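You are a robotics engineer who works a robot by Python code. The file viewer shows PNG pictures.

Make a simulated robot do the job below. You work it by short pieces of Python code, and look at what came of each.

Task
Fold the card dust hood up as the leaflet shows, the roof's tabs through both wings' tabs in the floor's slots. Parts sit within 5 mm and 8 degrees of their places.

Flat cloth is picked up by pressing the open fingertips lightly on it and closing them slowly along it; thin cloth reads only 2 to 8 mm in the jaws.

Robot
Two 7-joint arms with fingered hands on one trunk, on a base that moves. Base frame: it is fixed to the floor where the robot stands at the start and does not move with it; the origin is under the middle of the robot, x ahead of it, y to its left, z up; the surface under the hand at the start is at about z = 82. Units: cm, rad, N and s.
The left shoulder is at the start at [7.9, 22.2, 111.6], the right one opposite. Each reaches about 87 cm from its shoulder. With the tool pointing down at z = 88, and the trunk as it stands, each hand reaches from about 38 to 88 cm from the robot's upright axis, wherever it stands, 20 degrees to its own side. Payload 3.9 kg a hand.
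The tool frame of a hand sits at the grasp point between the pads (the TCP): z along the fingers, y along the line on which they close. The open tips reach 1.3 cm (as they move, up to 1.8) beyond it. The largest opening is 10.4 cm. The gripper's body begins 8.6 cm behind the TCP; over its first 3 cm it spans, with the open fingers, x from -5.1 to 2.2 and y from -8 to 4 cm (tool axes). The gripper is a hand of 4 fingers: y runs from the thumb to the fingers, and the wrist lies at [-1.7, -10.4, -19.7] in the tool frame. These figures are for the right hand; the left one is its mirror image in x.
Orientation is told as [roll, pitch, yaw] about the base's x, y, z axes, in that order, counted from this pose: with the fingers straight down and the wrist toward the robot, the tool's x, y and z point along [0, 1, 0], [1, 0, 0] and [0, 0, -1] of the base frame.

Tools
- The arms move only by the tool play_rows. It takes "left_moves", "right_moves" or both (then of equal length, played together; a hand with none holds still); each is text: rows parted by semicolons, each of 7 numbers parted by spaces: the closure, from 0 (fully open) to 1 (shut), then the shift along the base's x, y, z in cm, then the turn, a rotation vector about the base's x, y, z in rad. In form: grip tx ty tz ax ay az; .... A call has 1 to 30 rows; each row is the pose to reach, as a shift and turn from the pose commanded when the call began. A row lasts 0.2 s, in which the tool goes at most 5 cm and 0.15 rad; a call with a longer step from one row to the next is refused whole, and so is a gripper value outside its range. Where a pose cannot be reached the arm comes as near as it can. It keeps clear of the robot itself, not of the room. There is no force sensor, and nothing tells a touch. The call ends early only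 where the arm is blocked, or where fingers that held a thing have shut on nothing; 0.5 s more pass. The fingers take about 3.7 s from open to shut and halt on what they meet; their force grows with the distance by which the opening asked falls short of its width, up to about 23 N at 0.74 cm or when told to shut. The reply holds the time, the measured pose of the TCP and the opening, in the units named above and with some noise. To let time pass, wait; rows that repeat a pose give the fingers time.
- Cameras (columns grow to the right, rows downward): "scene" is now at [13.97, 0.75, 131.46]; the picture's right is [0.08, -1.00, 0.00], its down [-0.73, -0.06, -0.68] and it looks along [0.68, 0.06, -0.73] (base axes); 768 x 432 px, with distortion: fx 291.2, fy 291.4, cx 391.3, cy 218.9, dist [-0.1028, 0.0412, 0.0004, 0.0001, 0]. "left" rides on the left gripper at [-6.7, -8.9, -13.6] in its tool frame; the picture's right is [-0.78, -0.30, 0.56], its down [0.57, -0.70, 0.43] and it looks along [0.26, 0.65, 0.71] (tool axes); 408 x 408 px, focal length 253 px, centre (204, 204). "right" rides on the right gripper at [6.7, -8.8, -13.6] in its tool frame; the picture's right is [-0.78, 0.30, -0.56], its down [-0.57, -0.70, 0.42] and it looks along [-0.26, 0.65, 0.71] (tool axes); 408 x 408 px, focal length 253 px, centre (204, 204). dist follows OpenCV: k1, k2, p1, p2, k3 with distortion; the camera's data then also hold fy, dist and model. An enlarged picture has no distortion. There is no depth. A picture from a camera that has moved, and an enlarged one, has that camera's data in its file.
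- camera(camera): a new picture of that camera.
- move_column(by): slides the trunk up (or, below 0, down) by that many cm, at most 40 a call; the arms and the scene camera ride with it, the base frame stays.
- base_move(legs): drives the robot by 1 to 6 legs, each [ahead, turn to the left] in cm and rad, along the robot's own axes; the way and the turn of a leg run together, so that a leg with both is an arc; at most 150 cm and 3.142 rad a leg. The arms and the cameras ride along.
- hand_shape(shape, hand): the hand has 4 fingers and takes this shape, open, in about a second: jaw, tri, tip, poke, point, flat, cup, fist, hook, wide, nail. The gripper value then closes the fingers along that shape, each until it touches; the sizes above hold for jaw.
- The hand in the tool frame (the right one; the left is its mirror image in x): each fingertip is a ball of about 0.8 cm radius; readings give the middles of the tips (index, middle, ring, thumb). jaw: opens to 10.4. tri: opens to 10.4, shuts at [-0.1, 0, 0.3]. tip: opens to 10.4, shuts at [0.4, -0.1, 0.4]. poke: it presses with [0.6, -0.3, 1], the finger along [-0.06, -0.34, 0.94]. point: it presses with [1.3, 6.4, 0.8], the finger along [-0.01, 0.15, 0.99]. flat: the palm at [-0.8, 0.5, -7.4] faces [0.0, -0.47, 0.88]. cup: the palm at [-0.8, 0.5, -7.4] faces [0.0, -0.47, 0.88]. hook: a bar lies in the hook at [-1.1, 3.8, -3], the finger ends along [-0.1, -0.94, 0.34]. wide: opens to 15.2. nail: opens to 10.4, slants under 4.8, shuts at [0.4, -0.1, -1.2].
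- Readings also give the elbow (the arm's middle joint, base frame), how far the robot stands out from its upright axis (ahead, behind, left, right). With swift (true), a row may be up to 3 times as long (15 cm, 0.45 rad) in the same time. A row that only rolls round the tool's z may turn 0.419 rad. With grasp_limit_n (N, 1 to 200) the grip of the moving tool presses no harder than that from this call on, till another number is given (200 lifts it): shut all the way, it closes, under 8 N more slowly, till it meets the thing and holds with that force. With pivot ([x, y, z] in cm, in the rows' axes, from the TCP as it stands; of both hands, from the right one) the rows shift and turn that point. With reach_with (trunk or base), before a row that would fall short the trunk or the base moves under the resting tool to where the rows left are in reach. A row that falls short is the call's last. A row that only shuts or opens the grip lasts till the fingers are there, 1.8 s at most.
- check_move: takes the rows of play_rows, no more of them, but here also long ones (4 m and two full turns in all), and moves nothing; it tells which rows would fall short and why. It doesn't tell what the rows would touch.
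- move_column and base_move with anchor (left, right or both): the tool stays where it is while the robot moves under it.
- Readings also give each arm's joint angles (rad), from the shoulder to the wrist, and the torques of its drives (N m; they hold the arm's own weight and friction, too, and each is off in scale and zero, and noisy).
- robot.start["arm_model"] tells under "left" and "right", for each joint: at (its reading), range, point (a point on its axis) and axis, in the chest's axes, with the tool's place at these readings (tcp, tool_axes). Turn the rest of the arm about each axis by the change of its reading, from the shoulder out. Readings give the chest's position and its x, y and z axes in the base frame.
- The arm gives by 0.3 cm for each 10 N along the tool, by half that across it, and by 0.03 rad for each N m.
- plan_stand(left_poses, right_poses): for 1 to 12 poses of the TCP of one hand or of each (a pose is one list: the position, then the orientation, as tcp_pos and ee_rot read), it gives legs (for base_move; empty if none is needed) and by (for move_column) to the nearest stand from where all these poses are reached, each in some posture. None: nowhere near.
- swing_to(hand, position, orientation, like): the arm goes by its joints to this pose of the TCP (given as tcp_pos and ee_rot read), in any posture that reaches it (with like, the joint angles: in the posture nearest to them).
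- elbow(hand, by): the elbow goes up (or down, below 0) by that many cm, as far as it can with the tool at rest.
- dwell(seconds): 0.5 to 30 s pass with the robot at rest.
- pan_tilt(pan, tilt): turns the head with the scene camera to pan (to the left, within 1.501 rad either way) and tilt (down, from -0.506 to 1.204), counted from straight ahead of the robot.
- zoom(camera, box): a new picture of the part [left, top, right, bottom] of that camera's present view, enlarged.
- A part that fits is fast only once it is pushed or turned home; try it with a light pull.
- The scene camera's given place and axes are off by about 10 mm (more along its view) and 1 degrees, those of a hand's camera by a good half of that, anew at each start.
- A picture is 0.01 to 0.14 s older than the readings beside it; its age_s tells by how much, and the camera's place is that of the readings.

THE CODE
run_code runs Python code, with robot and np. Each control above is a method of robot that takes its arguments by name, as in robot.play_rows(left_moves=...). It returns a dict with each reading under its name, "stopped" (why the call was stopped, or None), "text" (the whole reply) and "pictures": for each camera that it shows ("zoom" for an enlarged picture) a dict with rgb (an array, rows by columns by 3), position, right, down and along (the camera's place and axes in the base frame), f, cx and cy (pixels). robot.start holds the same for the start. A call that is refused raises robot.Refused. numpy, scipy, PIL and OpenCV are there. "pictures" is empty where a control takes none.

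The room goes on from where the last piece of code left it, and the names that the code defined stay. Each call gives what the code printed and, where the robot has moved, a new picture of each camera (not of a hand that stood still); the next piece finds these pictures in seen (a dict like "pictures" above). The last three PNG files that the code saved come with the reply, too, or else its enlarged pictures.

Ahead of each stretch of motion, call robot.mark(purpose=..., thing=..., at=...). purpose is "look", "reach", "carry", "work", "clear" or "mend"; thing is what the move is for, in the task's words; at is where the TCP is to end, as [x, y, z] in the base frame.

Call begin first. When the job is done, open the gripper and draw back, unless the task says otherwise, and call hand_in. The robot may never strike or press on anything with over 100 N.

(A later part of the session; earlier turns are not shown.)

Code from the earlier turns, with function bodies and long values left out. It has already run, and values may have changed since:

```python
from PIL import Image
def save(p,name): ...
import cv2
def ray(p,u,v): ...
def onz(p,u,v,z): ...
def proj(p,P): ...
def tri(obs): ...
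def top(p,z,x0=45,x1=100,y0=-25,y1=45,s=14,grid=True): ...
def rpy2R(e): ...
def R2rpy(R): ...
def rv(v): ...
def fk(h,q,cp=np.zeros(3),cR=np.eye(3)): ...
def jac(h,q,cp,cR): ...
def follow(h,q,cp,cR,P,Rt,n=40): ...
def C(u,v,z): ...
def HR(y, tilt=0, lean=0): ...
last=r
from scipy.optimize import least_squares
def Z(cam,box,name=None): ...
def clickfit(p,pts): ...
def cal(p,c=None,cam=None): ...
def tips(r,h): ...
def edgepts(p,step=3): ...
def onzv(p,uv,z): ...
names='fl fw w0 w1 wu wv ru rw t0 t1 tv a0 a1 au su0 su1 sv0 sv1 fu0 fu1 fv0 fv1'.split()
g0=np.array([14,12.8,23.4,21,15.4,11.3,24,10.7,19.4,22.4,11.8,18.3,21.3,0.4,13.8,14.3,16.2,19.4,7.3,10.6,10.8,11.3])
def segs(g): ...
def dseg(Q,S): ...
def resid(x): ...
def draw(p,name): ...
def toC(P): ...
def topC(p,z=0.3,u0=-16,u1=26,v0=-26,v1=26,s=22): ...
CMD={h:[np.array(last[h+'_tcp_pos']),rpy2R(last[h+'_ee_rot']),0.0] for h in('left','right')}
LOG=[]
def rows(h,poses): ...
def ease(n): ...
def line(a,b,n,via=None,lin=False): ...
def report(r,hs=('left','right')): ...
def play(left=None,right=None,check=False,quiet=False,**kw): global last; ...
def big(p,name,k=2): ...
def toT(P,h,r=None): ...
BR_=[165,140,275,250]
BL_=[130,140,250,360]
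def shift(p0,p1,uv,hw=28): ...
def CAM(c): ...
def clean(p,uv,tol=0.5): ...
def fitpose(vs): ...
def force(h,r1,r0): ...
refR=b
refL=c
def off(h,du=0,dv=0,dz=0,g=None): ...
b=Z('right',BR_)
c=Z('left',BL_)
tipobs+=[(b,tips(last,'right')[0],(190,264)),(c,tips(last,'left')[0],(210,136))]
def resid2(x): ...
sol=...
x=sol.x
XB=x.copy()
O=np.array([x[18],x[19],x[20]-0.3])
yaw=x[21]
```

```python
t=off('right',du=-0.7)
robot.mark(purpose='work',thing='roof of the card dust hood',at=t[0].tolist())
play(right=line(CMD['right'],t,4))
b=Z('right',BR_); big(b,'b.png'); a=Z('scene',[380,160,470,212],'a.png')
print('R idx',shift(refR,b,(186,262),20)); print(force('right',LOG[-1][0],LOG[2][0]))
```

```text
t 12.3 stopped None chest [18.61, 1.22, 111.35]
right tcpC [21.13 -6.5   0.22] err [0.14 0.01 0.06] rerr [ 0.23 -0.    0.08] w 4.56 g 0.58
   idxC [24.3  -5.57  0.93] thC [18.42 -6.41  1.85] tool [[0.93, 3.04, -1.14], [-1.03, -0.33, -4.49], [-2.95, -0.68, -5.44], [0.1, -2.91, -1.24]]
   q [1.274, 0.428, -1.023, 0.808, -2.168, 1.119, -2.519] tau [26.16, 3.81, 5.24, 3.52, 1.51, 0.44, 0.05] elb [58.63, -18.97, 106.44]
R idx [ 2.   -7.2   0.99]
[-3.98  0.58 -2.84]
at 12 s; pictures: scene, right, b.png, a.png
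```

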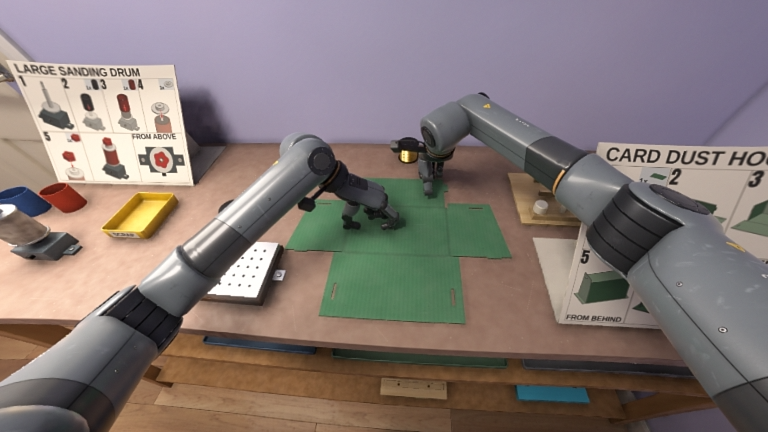

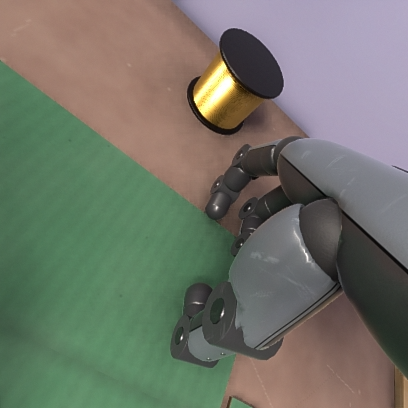

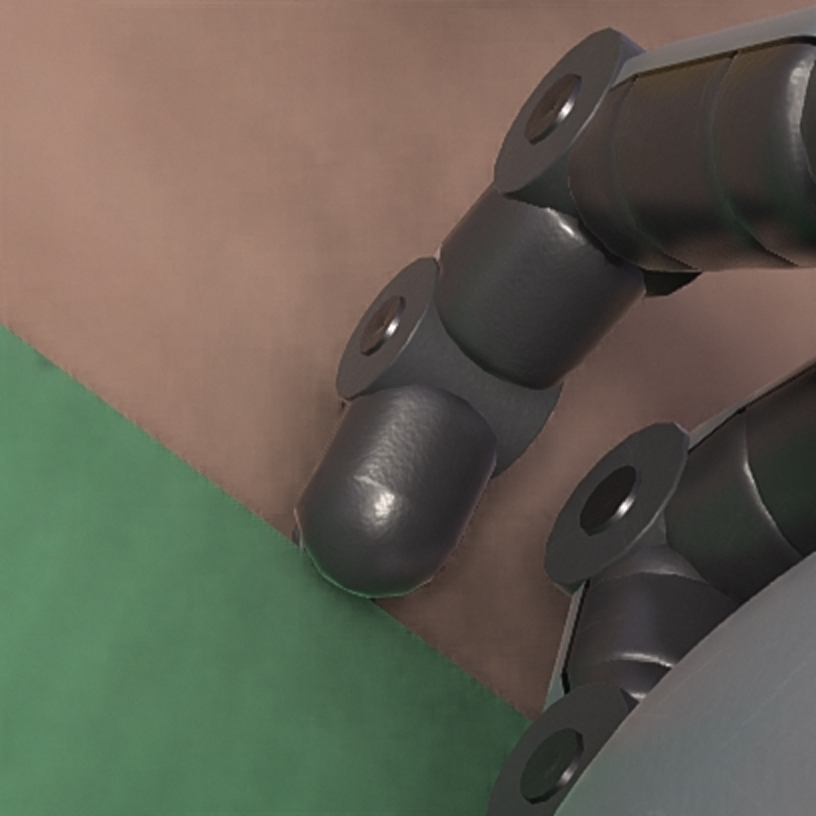

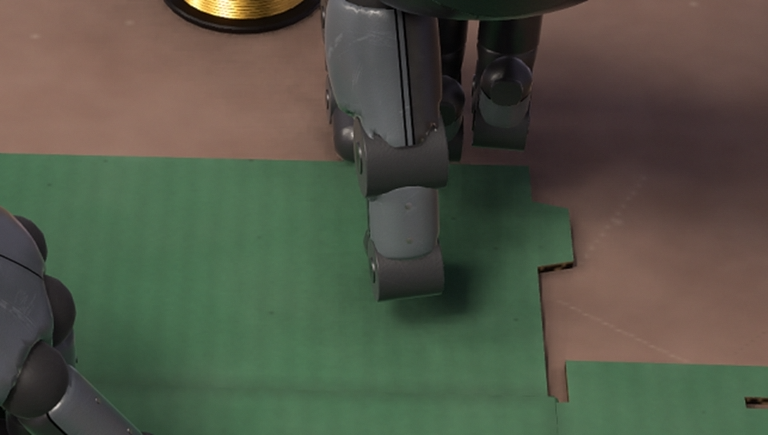

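```python
RS=toC(CMD['right'][0]); RR=CMD['right'][1].copy()
def roofpose(th,r=9.9):
    t=np.radians(th); return [C(RS[0]-9.98+r*np.cos(t),RS[1],RS[2]+0.1+r*np.sin(t)),RR,0.58]
ps=[roofpose(18*s) for s in ease(6)]
robot.mark(purpose='work',thing='roof of the card dust hood',at=ps[-1][0].tolist())
play(right=ps)
b=Z('right',BR_); big(b,'b.png'); a=Z('scene',[330,150,490,240],'a.png')
print('R idx',shift(refR,b,(186,262),20)); print(force('right',LOG[-1][0],LOG[0][0]))
```

```text
t 14.1 stopped None chest [18.62, 1.2, 111.35]
right tcpC [20.33 -6.53  3.18] err [-0.1  -0.02 -0.14] rerr [0.2  0.17 0.2 ] w 4.36 g 0.58
   idxC [23.3  -5.51  3.99] thC [17.62 -6.45  4.82] tool [[1.02, 2.83, -1.22], [-1.03, -0.33, -4.49], [-2.95, -0.68, -5.44], [0.1, -2.91, -1.24]]
   q [1.299, 0.48, -1.019, 0.897, -2.145, 1.183, -2.491] tau [29.62, 4.55, 7.02, 3.19, 0.84, -0.24, 0.2] elb [59.15, -19.8, 107.5]
R idx [-0.2   2.    0.99]
[ 0.7   0.97 -0.92]
at 14 s; pictures: scene, right, b.png, a.png
```

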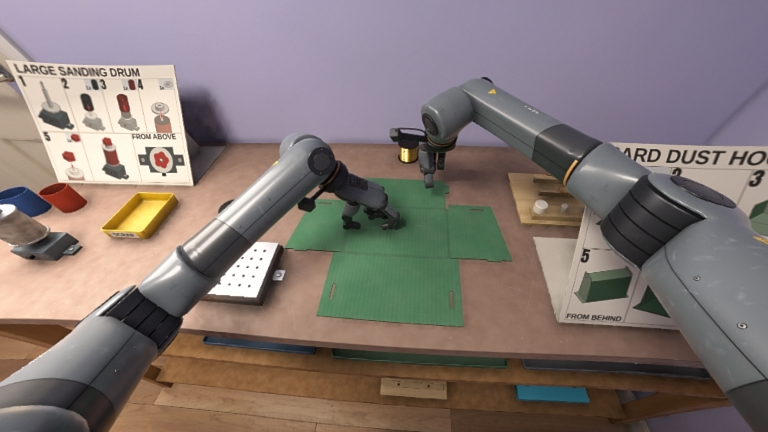

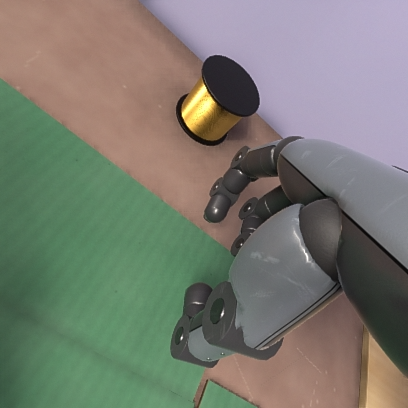

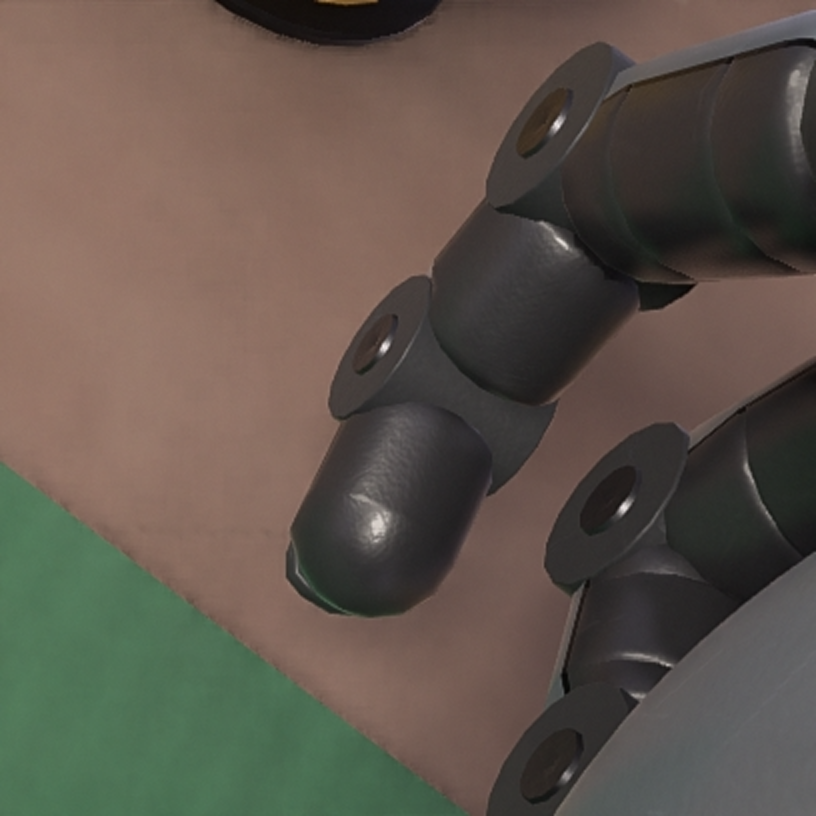

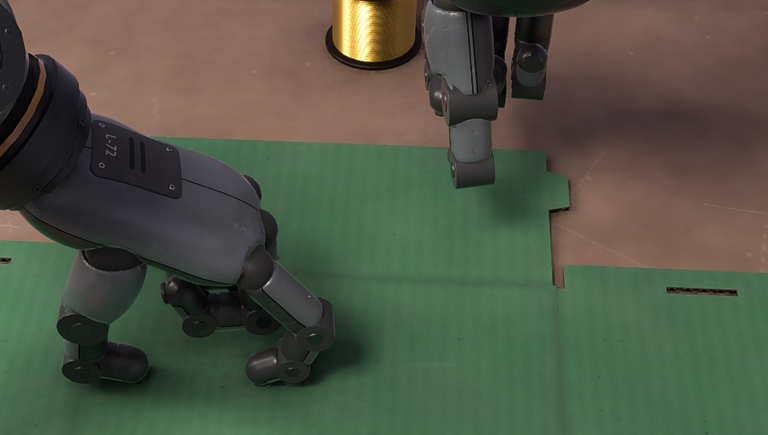

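```python
def flatfit(ps,tol=1.0):
    vs=[(p,clean(p,edgepts(p,3),tol)) for p in ps]
    def f(y):
        out=[]
        for p,uv in vs:
            Q=(onzv(cal(p),uv,82.02)-[y[0],y[1],82.02])@rv([0,0,y[2]]); out.append(dseg(np.c_[Q[:,0],np.abs(Q[:,1])],segs(XB[22:])))
        return np.concatenate(out)
    y=np.r_[O[:2],yaw]
    for fs in(0.3,0.05): s=least_squares(f,y,loss='soft_l1',f_scale=fs,x_scale=[1,1,.05]); y=s.x
    return y,np.median(s.fun)
s2=Z('scene',[265,170,535,330]); y,e=flatfit([s2]); print(toC([y[0],y[1],82]),np.degrees(y[2]-yaw),e)
O[:2]=y[:2]; yaw=y[2]
draw(s2,'a.png'); draw(Z('right',[0,60,280,408]),'b.png'); report(last)
```

```text
[-0.3   0.1   0.28] -1.2914979670521316 0.015504737186825875
t 14.1 stopped None chest [18.62, 1.2, 111.35]
left tcpC [7.01 5.87 0.18] err [ 0.05 -0.19  0.37] rerr [-0.42 -0.2  -0.16] w 4.46 g 0.58
   idxC [6.51 2.84 1.37] thC [6.47 8.81 1.49] tool [[-1.07, 2.88, -1.17], [1.13, -0.34, -4.59], [2.95, -0.65, -5.4], [0.04, -2.98, -1.34]]
   q [0.627, 0.681, -0.518, 1.744, 1.323, -1.353, -0.628] tau [12.53, 4.1, 5.72, 3.35, -0.63, 0.15, 0.08] elb [40.06, 41.65, 94.79]
right tcpC [20.77 -6.17  3.18] err [-0.1  -0.03 -0.14] rerr [0.2  0.17 0.2 ] w 4.36 g 0.58
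   idxC [23.71 -5.08  3.99] thC [18.06 -6.15  4.82] tool [[1.02, 2.83, -1.22], [-1.03, -0.33, -4.49], [-2.95, -0.68, -5.44], [0.1, -2.91, -1.24]]
   q [1.299, 0.48, -1.019, 0.897, -2.145, 1.183, -2.491] tau [29.62, 4.55, 7.02, 3.19, 0.84, -0.24, 0.2] elb [59.15, -19.8, 107.5]
at 14 s; pictures: a.png, b.png
```

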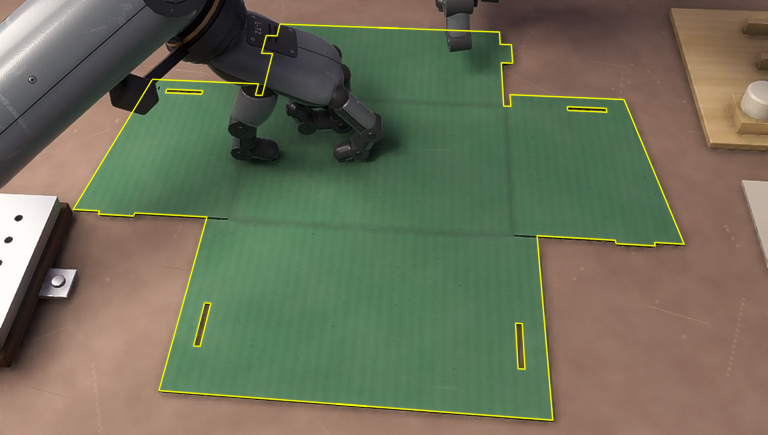

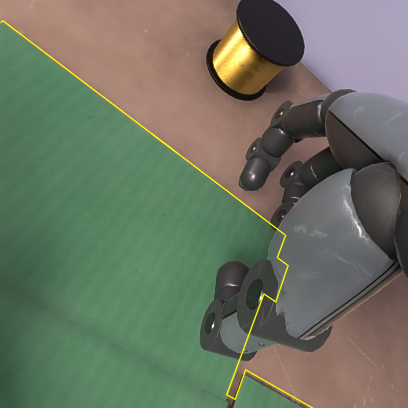

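```python
import os,glob
fs=sorted(glob.glob('*.png')+glob.glob('*/*.png')); print(fs[-60:])
e1=Z('scene',[440,305,488,332]); e2=Z('right',[190,365,240,408]); e3=Z('right',[195,190,240,235]); e4=Z('left',[170,185,215,230]); e5=Z('left',[195,20,260,100])
big(e1,'a.png',2); Image.fromarray(np.vstack([np.hstack([e2['rgb'],e3['rgb']]),np.hstack([e4['rgb'],e5['rgb']])])).save('b.png')
big(Z('left',[60,340,170,408]),'c.png')
```

```text
['pics/023_left.png', 'pics/023_right.png', 'pics/023_scene.png', 'pics/024_zoom.png', 'pics/025_zoom.png', 'pics/026_zoom.png', 'pics/027_zoom.png', 'pics/028_zoom.png', 'pics/029_zoom.png', 'pics/030_zoom.png', 'pics/031_zoom.png', 'pics/032_zoom.png', 'pics/033_zoom.png', 'pics/035_left.png', 'pics/035_right.png', 'pics/035_scene.png', 'pics/036_left.png', 'pics/039_left.png', 'pics/039_right.png', 'pics/039_scene.png', 'pics/040_zoom.png', 'pics/041_zoom.png', 'pics/042_zoom.png', 'pics/043_zoom.png', 'pics/045_zoom.png', 'pics/046_zoom.png', 'pics/047_zoom.png', 'pics/048_left.png', 'pics/048_right.png', 'pics/048_scene.png', 'pics/049_zoom.png', 'pics/050_zoom.png', 'pics/051_zoom.png', 'pics/052_zoom.png', 'pics/054_zoom.png', 'pics/055_zoom.png', 'pics/056_left.png', 'pics/056_right.png', 'pics/056_scene.png', 'pics/058_zoom.png', 'pics/059_zoom.png', 'pics/060_left.png', 'pics/060_right.png', 'pics/060_scene.png', 'pics/062_zoom.png', 'pics/063_zoom.png', 'pics/064_left.png', 'pics/064_right.png', 'pics/064_scene.png', 'pics/066_zoom.png', 'pics/067_zoom.png', 'pics/068_left.png', 'pics/068_right.png', 'pics/068_scene.png', 'pics/069_zoom.png', 'pics/070_zoom.png', 's1.png', 't0.png', 't1.png', 't2.png']
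at 14 s; pictures: a.png, b.png, c.png
```

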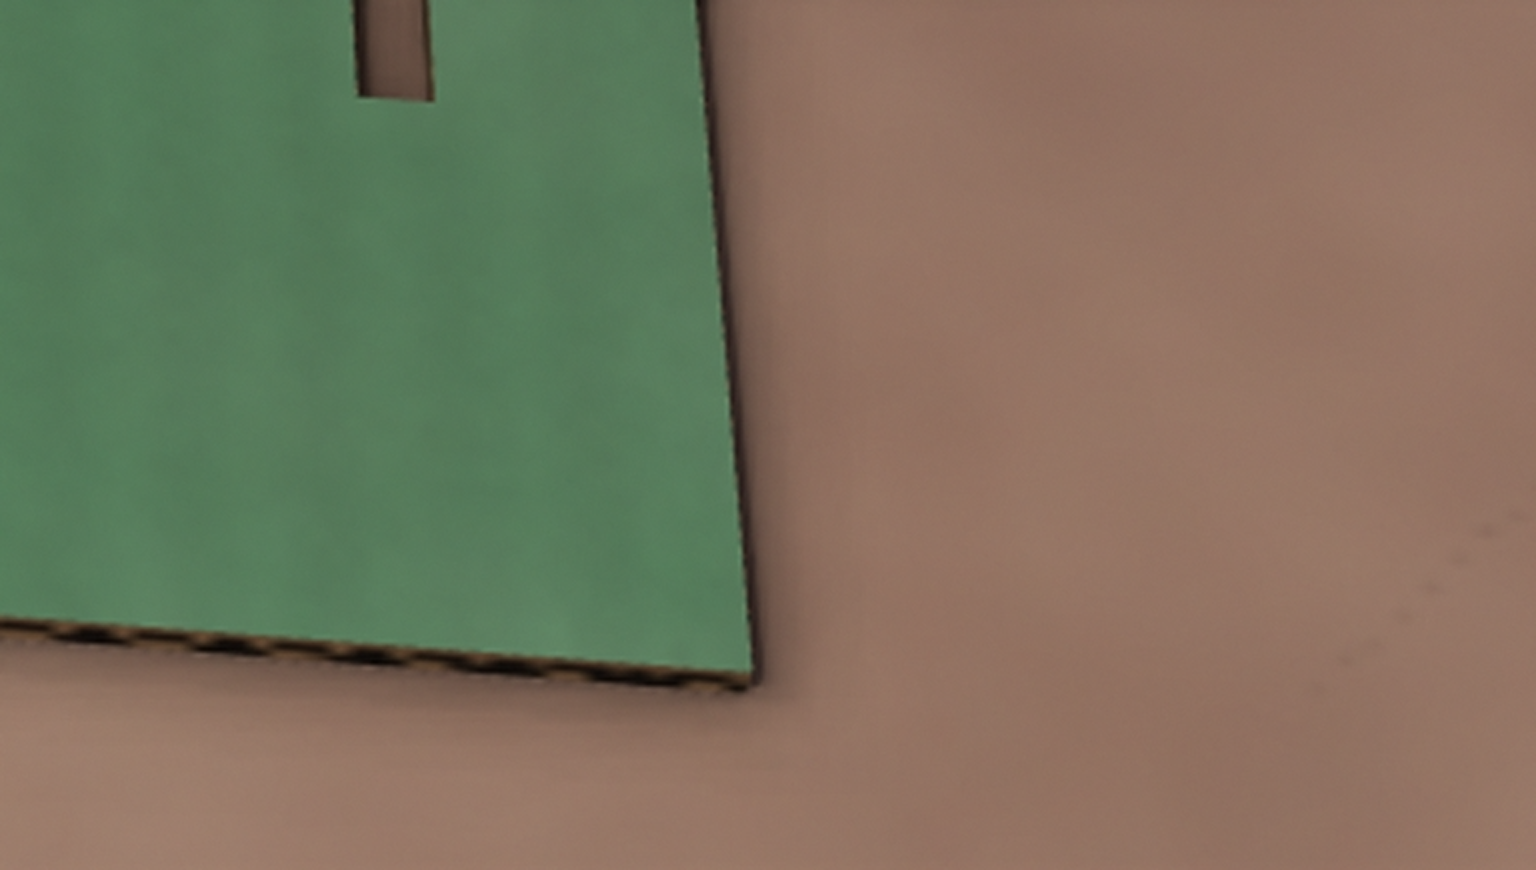

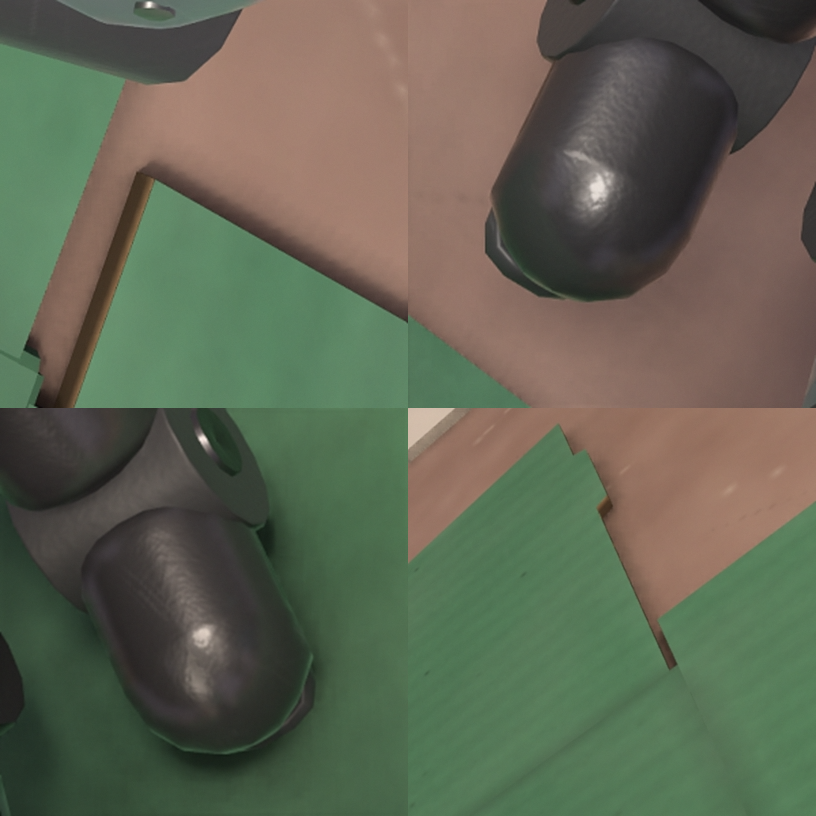

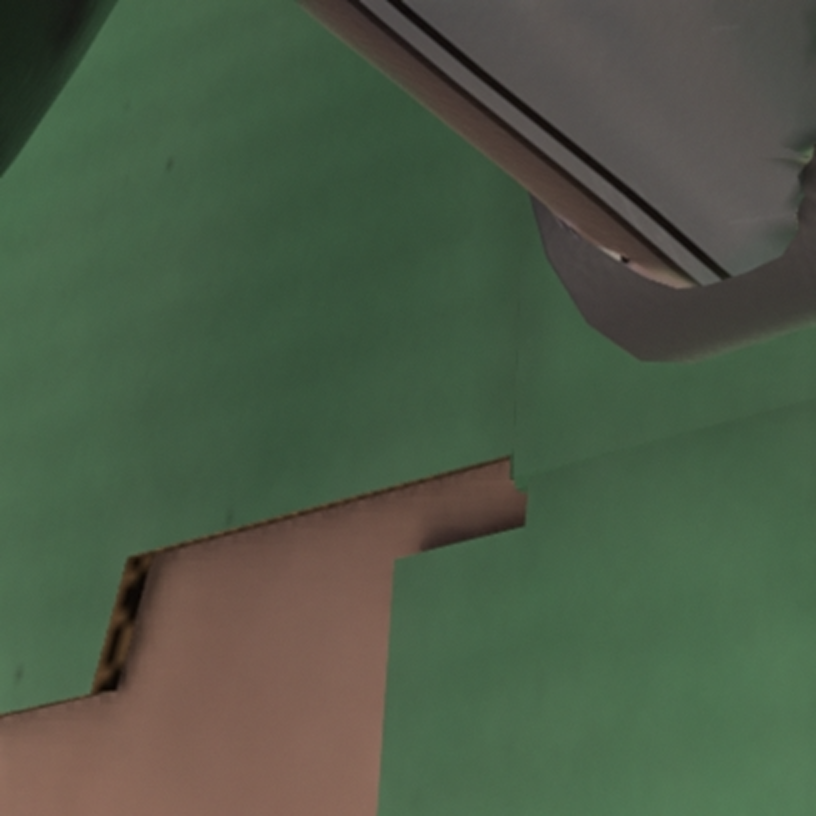

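```python
a=Z('scene',[380,160,470,212])
for f in ['pics/058_zoom.png','pics/059_zoom.png','pics/062_zoom.png','pics/063_zoom.png']: print(f,Image.open(f).size)
old=dict(a); old['rgb']=np.array(Image.open('pics/063_zoom.png').convert('RGB'))
if old['rgb'].shape==a['rgb'].shape:
    y,e=flatfit([old]); print('after push',y[:2],np.degrees(y[2]),e,'start',XB[18:20],np.degrees(XB[21]),'now',O[:2],np.degrees(yaw))
    for nm,yy in (('start',XB[[18,19,21]]),('push',y)): print(nm,toC(np.r_[yy[:2],82]+rv([0,0,yy[2]])@[24,-5.5,0]))
    draw(old,'a.png')
q=cal(e1); T=onz(q,350,333.5,82.02); o,d=ray(q,350,343); uu=rv([0,0,yaw])[:,0]; print('thickness',82.02-(o+d*((T-o)@uu)/(d@uu))[2])
```

```text
pics/058_zoom.png (408, 408)
pics/059_zoom.png (408, 408)
pics/062_zoom.png (408, 408)
pics/063_zoom.png (768, 435)
after push [68.05 11.67] 8.174636941251624 0.006880342615712465 start [68.07 11.68] 8.401287430833133 now [67.76 11.74] 7.109789463781002
start [24.42 -5.05  0.28]
push [24.38 -5.16  0.28]
thickness 0.25610391251733233
at 14 s; pictures: a.png
```

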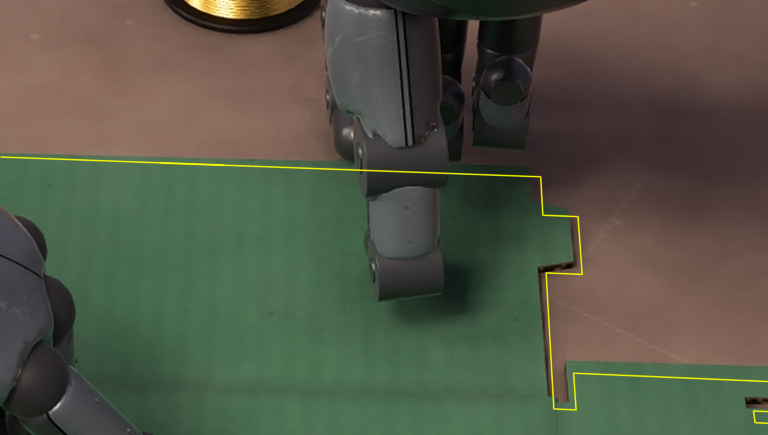

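```python
up=[C(7.5,5.4,3.0),HR(-80,-1),0.45]; up2=[C(8.5,4.5,2.6),HR(-80,-1),0.0]; dn=[C(8.5,4.5,0.55),HR(-80,-1),0.0]
Lr=line(CMD['left'],up,4)+line(up,up2,10,lin=True)+line(up2,dn,6)
for i in range(2): Lr[i][2]=0.58
for i in range(4,14): Lr[i][2]=max(0,0.45-0.06*(i-3))
Rd=[C(21.75,-6.0,0.15),HR(0,7),0.58]
Rr=line(CMD['right'],Rd,20,via=C(22.4,-6,2.8))
robot.mark(purpose='mend',thing='roof of the card dust hood',at=Rd[0].tolist())
play(Lr,Rr)
print(force('left',LOG[-1][0],LOG[1][0]),force('right',LOG[-1][0],LOG[2][0]))
s2=Z('scene',[265,170,535,330]); y,e=flatfit([s2]); print(toC([y[0],y[1],82]),np.degrees(y[2]-yaw),e)
b=Z('right',BR_); big(b,'b.png'); a=Z('scene',[310,120,490,240],'a.png'); print('R idx',shift(refR,b,(186,262),20))
```

```text
t 19.4 stopped None chest [18.53, 1.1, 111.32]
left tcpC [8.63 4.49 1.48] err [ 0.13 -0.01  0.93] rerr [ 0.25 -0.34 -0.04] w 10.31 g 0.0
   idxC [ 8.4  -1.49  1.32] thC [ 7.62 10.51  1.25] tool [[-1.27, 5.85, 0.24], [1.13, -0.34, -4.59], [2.95, -0.65, -5.4], [0.04, -6.1, 0.14]]
   q [0.7, 0.642, -0.532, 1.669, 1.335, -1.365, -0.649] tau [11.12, 2.62, 3.2, 2.32, -0.2, 0.06, 0.18] elb [41.84, 40.19, 95.46]
right tcpC [21.85 -5.95  0.11] err [ 0.1   0.05 -0.04] rerr [0.38 0.15 0.  ] w 4.32 g 0.58
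   idxC [24.81 -4.94  0.98] thC [19.12 -5.86  1.7 ] tool [[1.02, 2.83, -1.22], [-1.03, -0.33, -4.49], [-2.95, -0.68, -5.44], [0.1, -2.91, -1.24]]
   q [1.281, 0.422, -1.042, 0.799, -2.175, 1.107, -2.482] tau [27.73, 5.17, 5.92, 2.75, 0.48, -0.02, 0.18] elb [58.7, -18.56, 106.64]
[  1.47  -2.95 -12.32] [ 0.41 -0.66 -2.06]
[-0.01 -0.01  0.28] 0.008625519142401495 0.013038969840817316
R idx [-0.2   2.6   0.99]
at 19 s; pictures: scene, right, left, b.png, a.png
```

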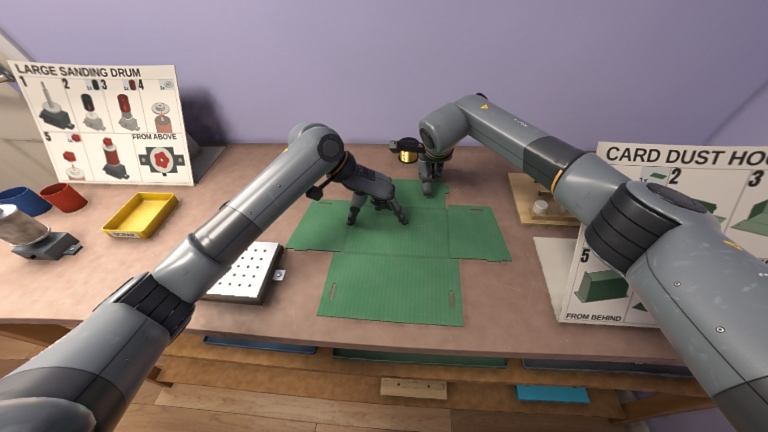

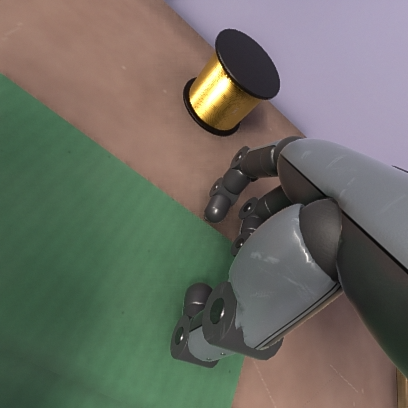

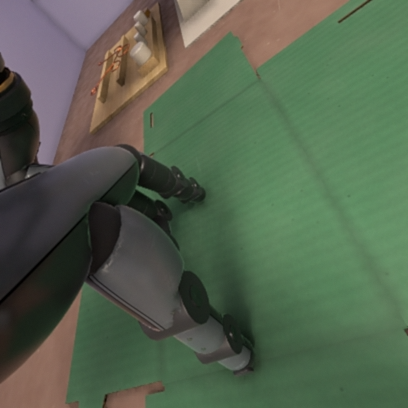

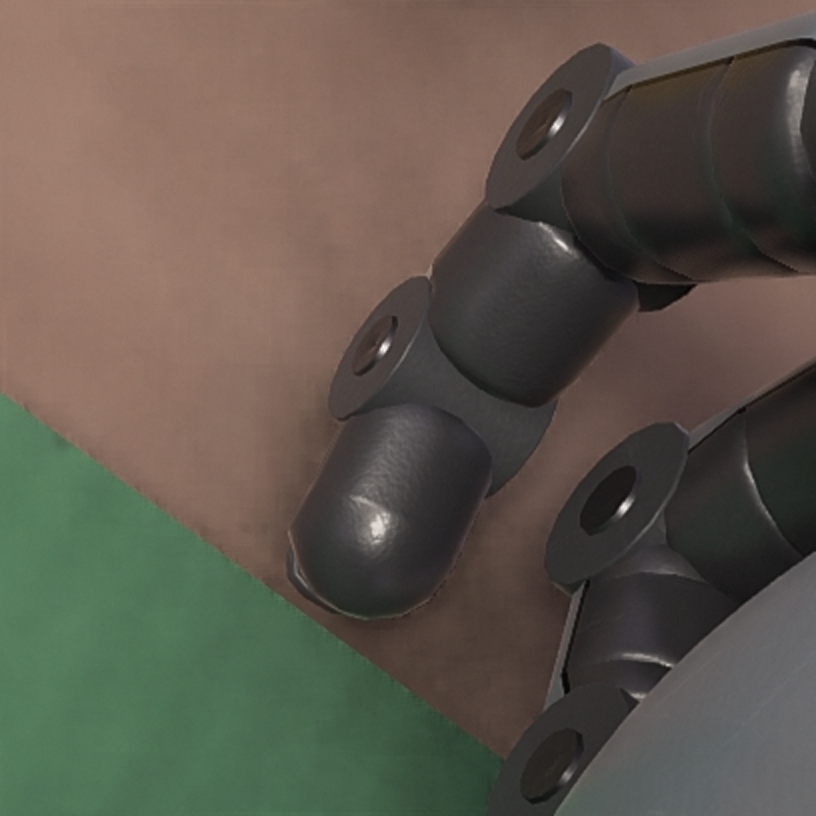

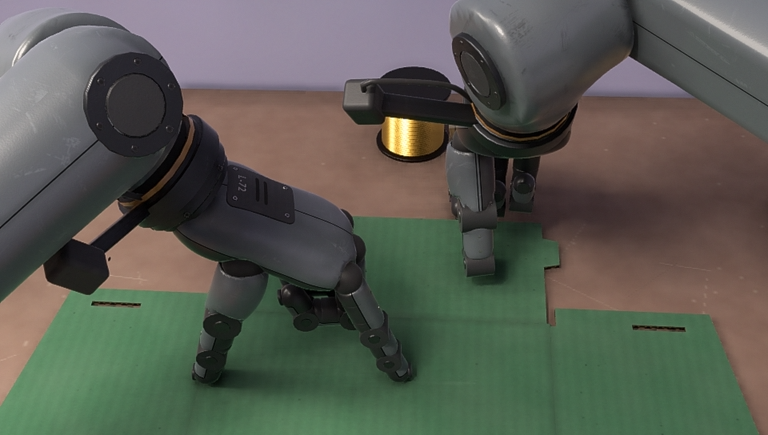

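```python
refR=b; base=LOG[-1][0]
t=off('right',du=-1.0,dz=-0.08); RS=toC(t[0]); RR=t[1].copy()
def roofpose(th,r=9.6):
    t=np.radians(th); return [C(RS[0]-9.6+r*np.cos(t),RS[1],RS[2]+0.1*min(1,th/4)+r*np.sin(t)),RR,0.58]
ps=line(CMD['right'],t,5)+[roofpose(5*s) for s in ease(4)]
robot.mark(purpose='work',thing='roof of the card dust hood',at=ps[-1][0].tolist())
play(right=ps)
b=Z('right',BR_); big(b,'b.png'); a=Z('scene',[380,160,470,212]); draw(a,'a.png')
print('R idx',shift(refR,b,(186,262),20)); print(force('right',LOG[-1][0],LOG[0][0]))
s2=Z('scene',[265,200,535,330]); y,e=flatfit([s2]); print(toC([y[0],y[1],82]),np.degrees(y[2]-yaw),e)
```

```text
t 21.8 stopped None chest [18.5, 1.18, 111.28]
right tcpC [21.03 -6.5   0.9 ] err [ 0.32 -0.5  -0.11] rerr [ 0.14  0.3  -0.37] w 4.39 g 0.58
   idxC [24.12 -5.52  1.58] thC [18.3  -6.38  2.5 ] tool [[1.0, 2.97, -1.06], [-1.03, -0.33, -4.49], [-2.95, -0.68, -5.44], [0.1, -2.91, -1.24]]
   q [1.276, 0.468, -1.051, 0.888, -2.175, 1.14, -2.438] tau [28.52, 3.25, 6.84, 4.63, 1.88, 0.33, 0.04] elb [59.15, -19.93, 106.58]
R idx [-0.4  -3.4   0.97]
[-4.84  1.69 -0.19]
[-0.32  0.06  0.28] -1.2459012650348202 0.013032793443203516
at 23 s; pictures: scene, right, left, b.png, a.png
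```

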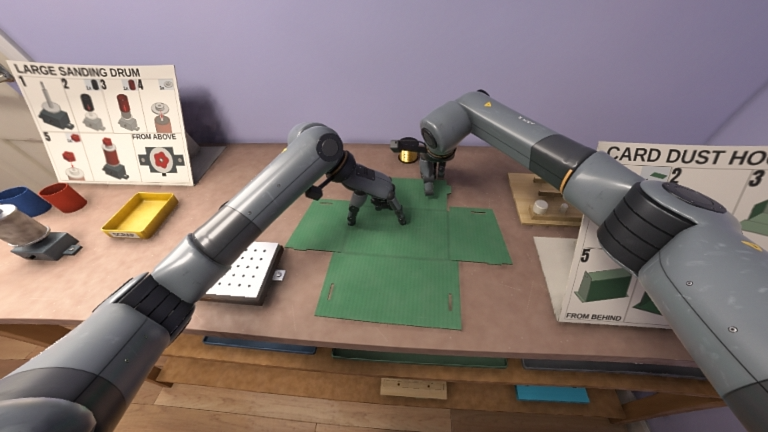

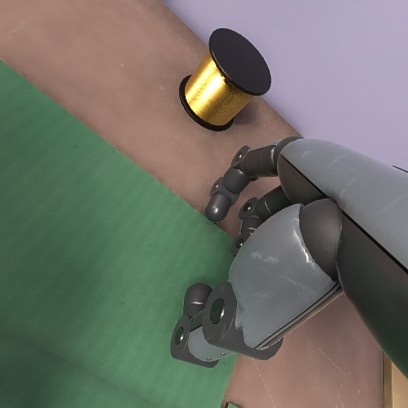

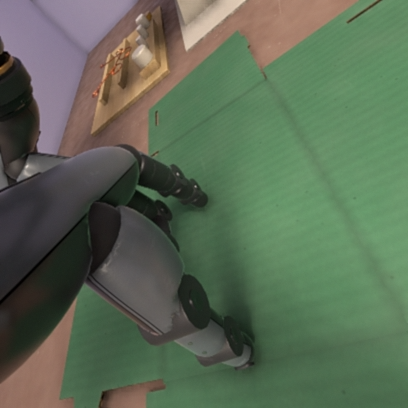

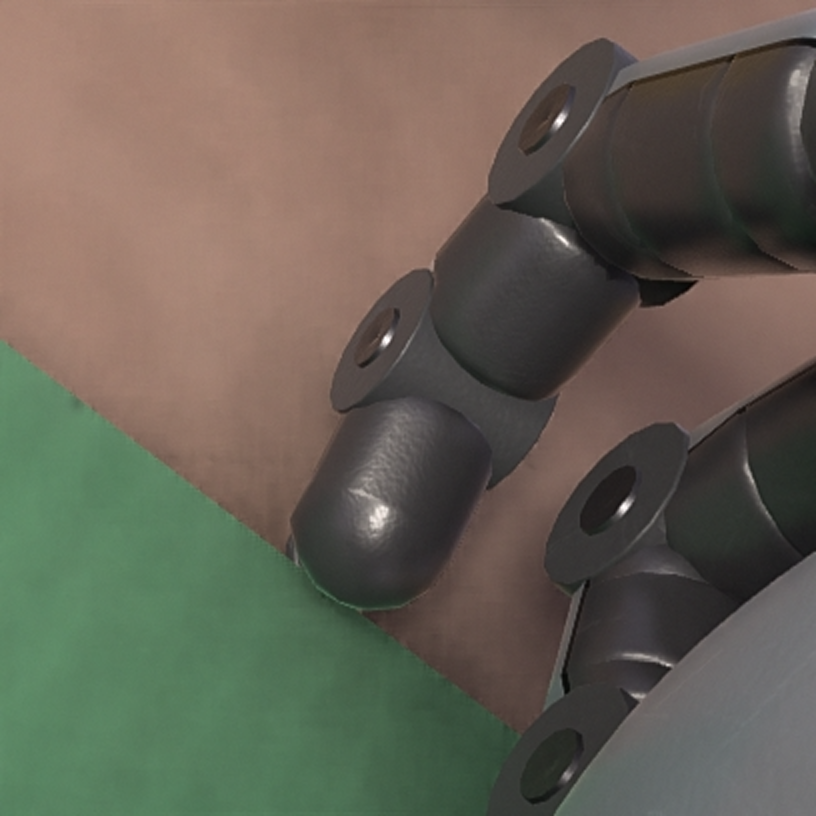

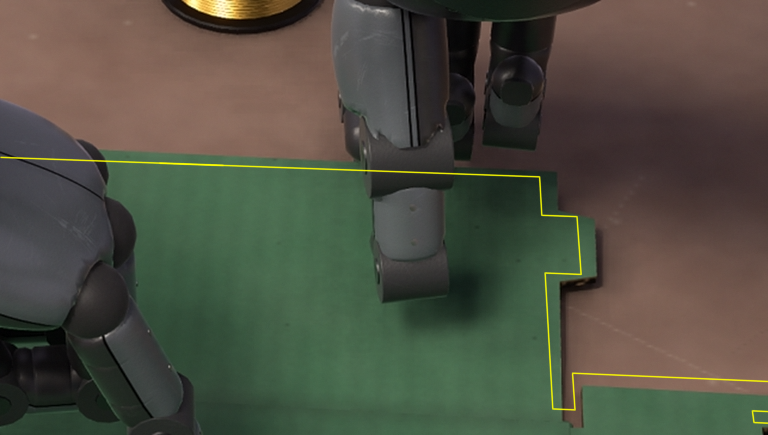

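```python
O[:2]=y[:2]; yaw=y[2]
RS=toC(CMD['right'][0]); BO=(CMD['right'][1]@np.array([1.0,2.84,-1.18]))@rv([0,0,yaw])
B0=RS+BO; cen=np.array([14.25,1.05]); r0=np.hypot(*(B0[[0,2]]-cen)); th0=np.degrees(np.arctan2(B0[2]-cen[1],B0[0]-cen[0])); print(B0,r0,th0)
def roofpose(th,r):
    t=np.radians(th); return [C(*(np.array([cen[0]+r*np.cos(t),B0[1],cen[1]+r*np.sin(t)])-BO)),RR,0.58]
ps=[roofpose(th0+(70-th0)*s,r0+(9.7-r0)*min(1,s*6)) for s in ease(13)]
robot.mark(purpose='work',thing='roof of the card dust hood',at=ps[-1][0].tolist())
play(right=ps,quiet=True); report(last)
b=Z('right',BR_); big(b,'b.png'); s2=Z('scene',[265,130,535,330]); draw(s2,'a.png')
print('R idx',shift(refR,b,(186,262),20)); print(force('right',LOG[-1][0],LOG[0][0]))
y,e=flatfit([Z('scene',[265,205,535,335])]); print(toC([y[0],y[1],82]),np.degrees(y[2]-yaw),e)
for r,_ in LOG: print(r['time_s'],[ (np.array(r[h+'_tcp_pos'])-fk(h,r[h+'_joint angles'],r['chest position'],np.array(r['chest axes']).T)[0]).round(2) for h in CMD])
```

```text
[24.1  -4.54  1.83] 9.883100711388712 4.537053024522116
t 25.7 stopped None chest [18.53, 1.2, 111.43]
left tcpC [8.76 4.67 1.44] err [0.04 0.04 0.89] rerr [-0.18 -0.3  -0.04] w 8.88 g 0.0
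   idxC [ 8.58 -0.67  1.08] thC [ 7.63 10.39  1.16] tool [[-1.21, 5.19, 0.47], [1.13, -0.34, -4.59], [2.95, -0.65, -5.4], [0.0, -5.84, 0.15]]
   q [0.696, 0.642, -0.527, 1.67, 1.34, -1.363, -0.649] tau [10.5, 3.49, 3.29, 1.81, -0.73, 0.13, -0.14] elb [41.79, 40.39, 95.52]
right tcpC [14.58 -5.7   9.45] err [-0.05 -0.1   0.11] rerr [0.22 0.08 0.14] w 4.36 g 0.58
   idxC [17.55 -4.64 10.3 ] thC [11.84 -5.68 11.04] tool [[1.0, 2.87, -1.21], [-1.03, -0.33, -4.49], [-2.95, -0.68, -5.44], [0.1, -2.91, -1.24]]
   q [1.304, 0.672, -1.009, 1.323, -2.136, 1.372, -2.265] tau [27.12, 5.15, 8.28, 2.04, 0.6, -0.07, 0.08] elb [58.5, -25.08, 109.66]
R idx [ 1.4  -2.4   0.98]
[ 1.39 -0.19 -1.72]
[-0.03  0.01  0.28] -0.16264697848090395 0.013002452437950396
7.6 [array([0.11, 0.06, 0.04]), array([ 0.07,  0.1 , -0.09])]
9.3 [array([ 0.18, -0.01, -0.06]), array([0.3 , 0.  , 0.01])]
10.0 [array([0.23, 0.15, 0.08]), array([ 0.18,  0.06, -0.06])]
11.1 [array([-0.02,  0.04,  0.02]), array([-0.1 , -0.14,  0.01])]
12.3 [array([-0.01, -0.06,  0.  ]), array([-0.07, -0.  , -0.15])]
14.1 [array([-0.  , -0.03, -0.06]), array([-0.07, -0.07, -0.21])]
19.4 [array([-0.03,  0.03,  0.02]), array([-0.02,  0.2 , -0.04])]
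21.8 [array([ 0.12, -0.01,  0.06]), array([ 0.19, -0.12,  0.04])]
25.7 [array([-0.09, -0.01, -0.17]), array([-0.09, -0.02,  0.04])]
at 27 s; pictures: scene, right, b.png, a.png
```

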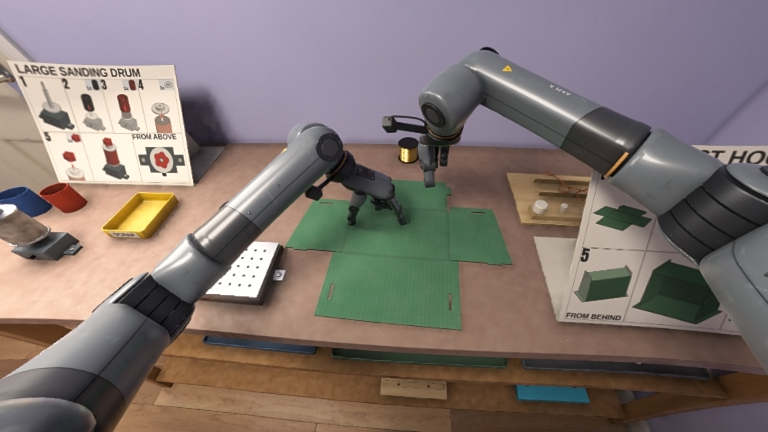

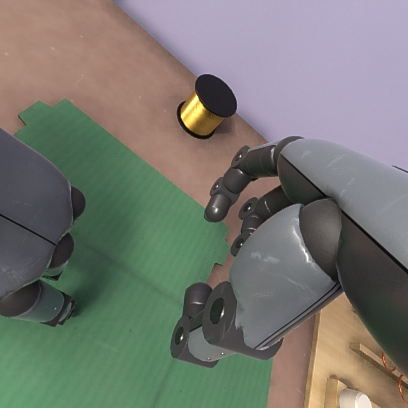

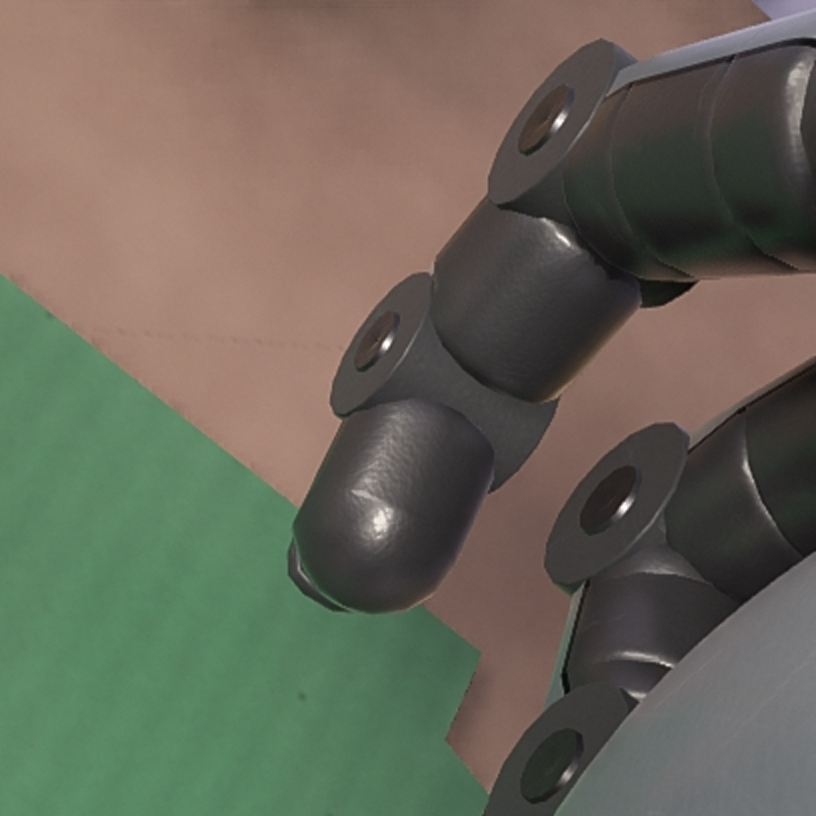

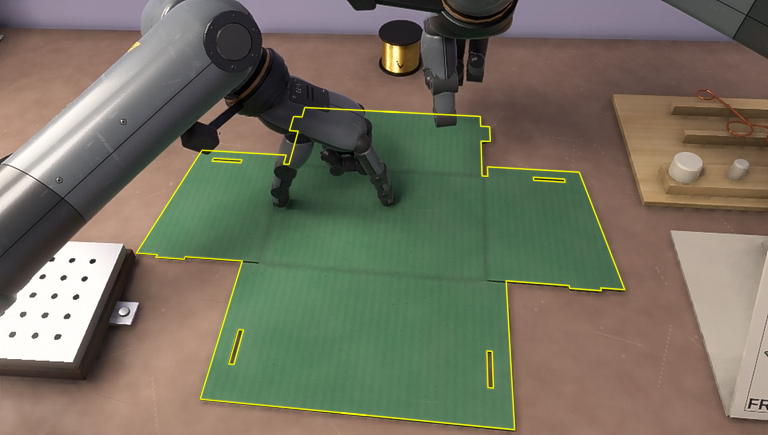

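```python
O[:2]=y[:2]; yaw=y[2]
Lh=[C(21.85,11.5,1.1),HR(-2),0.545]
up=off('left',dz=3.2)
L1=line(CMD['left'],up,3)
L2=line(up,Lh,16,via=C(17,10,6))
for i,p in enumerate(L2): p[2]=min(0.545,0.05*(i+1))
if play(L1+L2,check=True):
    robot.mark(purpose='mend',thing='roof of the card dust hood',at=Lh[0].tolist())
    play(L1+L2)
    s2=Z('scene',[265,170,535,335]); y,e=flatfit([s2]); print(toC([y[0],y[1],82]),np.degrees(y[2]-yaw),e)
    c=Z('left',[110,150,300,400]); draw(c,'c.png'); big({'rgb':np.array(Image.open('c.png'))},'c.png'); a=Z('scene',[325,160,405,210],'a.png')
    print(proj(cal(a),tips(last,'left')))
```

```text
every row is in reach
left fingertips at the last pose, as now bent (base frame): [[93.3, 24.5, 82.4], [87.7, 26.5, 87.5], [87.1, 28.4, 88.3], [82.1, 25.0, 82.8]]
t 32.8 stopped None chest [18.71, 1.15, 111.36]
left tcpC [21.82 11.48  1.09] err [-0.03 -0.02 -0.01] rerr [-0.12  0.05 -0.03] w 4.75 g 0.545
   idxC [24.75 10.39  2.32] thC [18.54 11.57  2.33] tool [[-0.98, 2.97, -1.23], [1.13, -0.34, -4.59], [2.95, -0.65, -5.4], [-0.02, -3.28, -1.24]]
   q [0.782, 0.494, -0.597, 1.393, 0.476, -1.243, 0.613] tau [17.89, 3.47, 6.53, 5.56, -1.02, 0.62, 0.17] elb [44.62, 36.27, 95.18]
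[ 0.01 -0.01  0.28] -0.02390184241134526 0.015757219913283826
[[378.94  90.42]
 [269.64  61.02]
 [199.87  39.65]
 [299.32 223.17]]
at 33 s; pictures: scene, left, c.png, a.png
```

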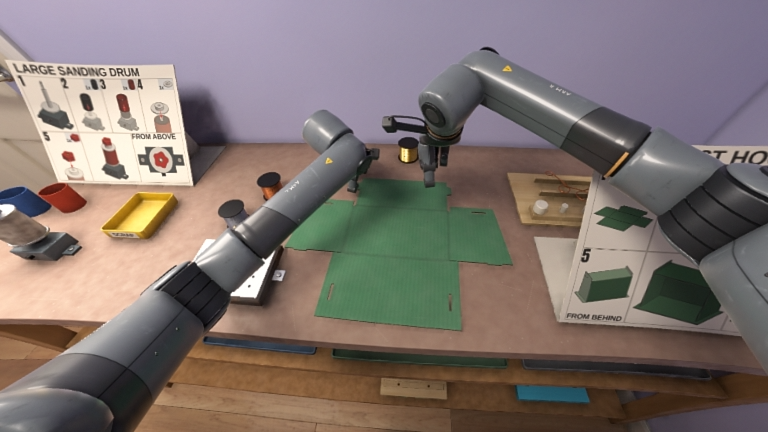

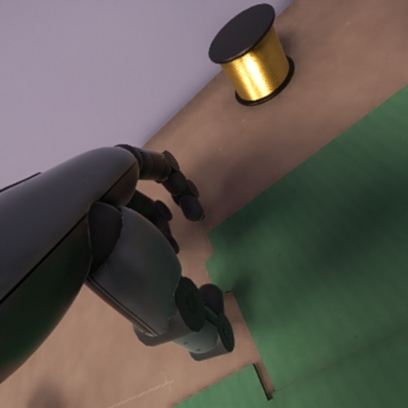

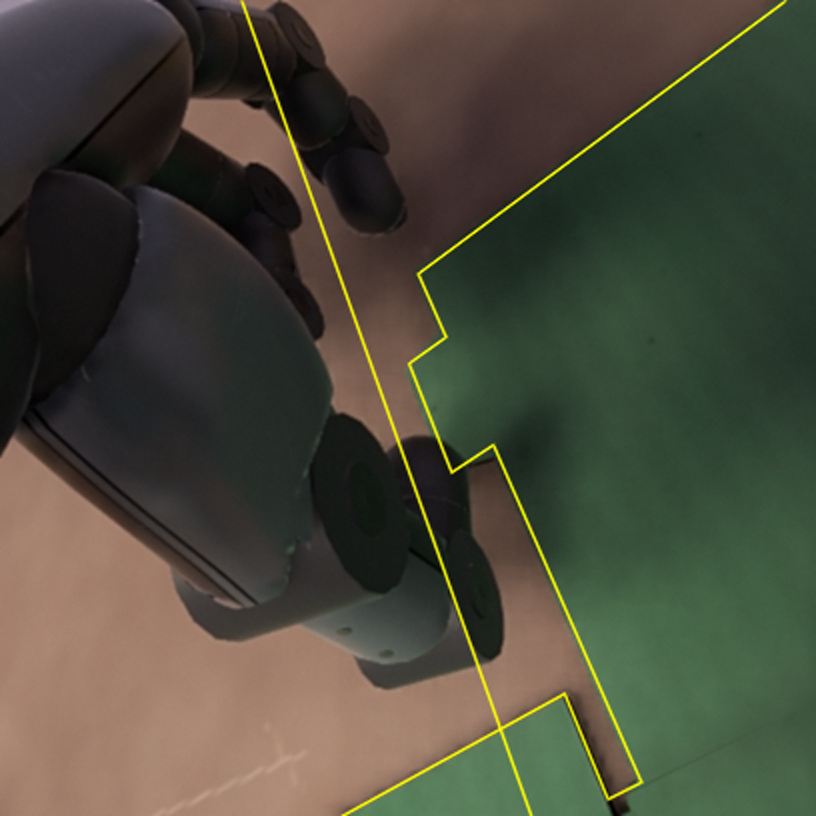

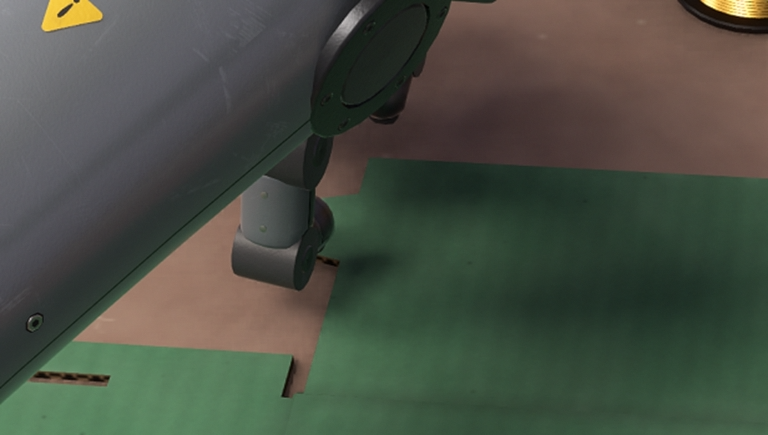

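```python
def drawP(p,name,polys,k=1,col=(255,255,0)):
    im=cv2.resize(p['rgb'],None,fx=k,fy=k,interpolation=cv2.INTER_CUBIC); q=cal(p)
    for A_,B_ in polys:
        P=np.linspace(A_,B_,12); P=P[(P-q['position'])@q['along']>2]
        if len(P)<2: continue
        uv=(proj(q,P)+0.5)*k-0.5; cv2.polylines(im,[np.clip(uv*16,-1e6,1e6).astype(np.int32)],False,col,1,cv2.LINE_AA,4)
    Image.fromarray(im).save(name)
t=[C(21.92,11.42,-0.38),HR(-2),0.545]
robot.mark(purpose='reach',thing='roof of the card dust hood',at=t[0].tolist())
play(line(CMD['left'],t,4)+[[t[0],t[1],1.0]],grasp_limit_n=10)
print(force('left',LOG[-1][0],LOG[-2][0]))
c=Z('left',[140,170,290,340]); big(c,'c.png'); a=Z('scene',[325,160,405,210],'a.png'); big(Z('right',[0,60,110,170]),'b.png')
```

```text
t 34.9 stopped None chest [18.53, 1.12, 111.33]
left tcpC [21.91 11.35 -0.17] err [-0.01 -0.07  0.21] rerr [-0.05 -0.06 -0.15] w 4.06 g 1.0
   idxC [24.53 10.27  1.03] thC [18.96 11.45  1.18] tool [[-0.98, 2.66, -1.2], [1.12, -0.23, -5.0], [3.0, -0.65, -5.73], [-0.01, -2.95, -1.36]]
   q [0.768, 0.485, -0.607, 1.379, 0.463, -1.213, 0.616] tau [16.24, 3.86, 5.67, 4.58, -0.9, 0.53, 0.15] elb [44.69, 36.0, 94.93]
[ 1.48  0.33 -3.18]
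at 35 s; pictures: scene, left, c.png, a.png, b.png
```

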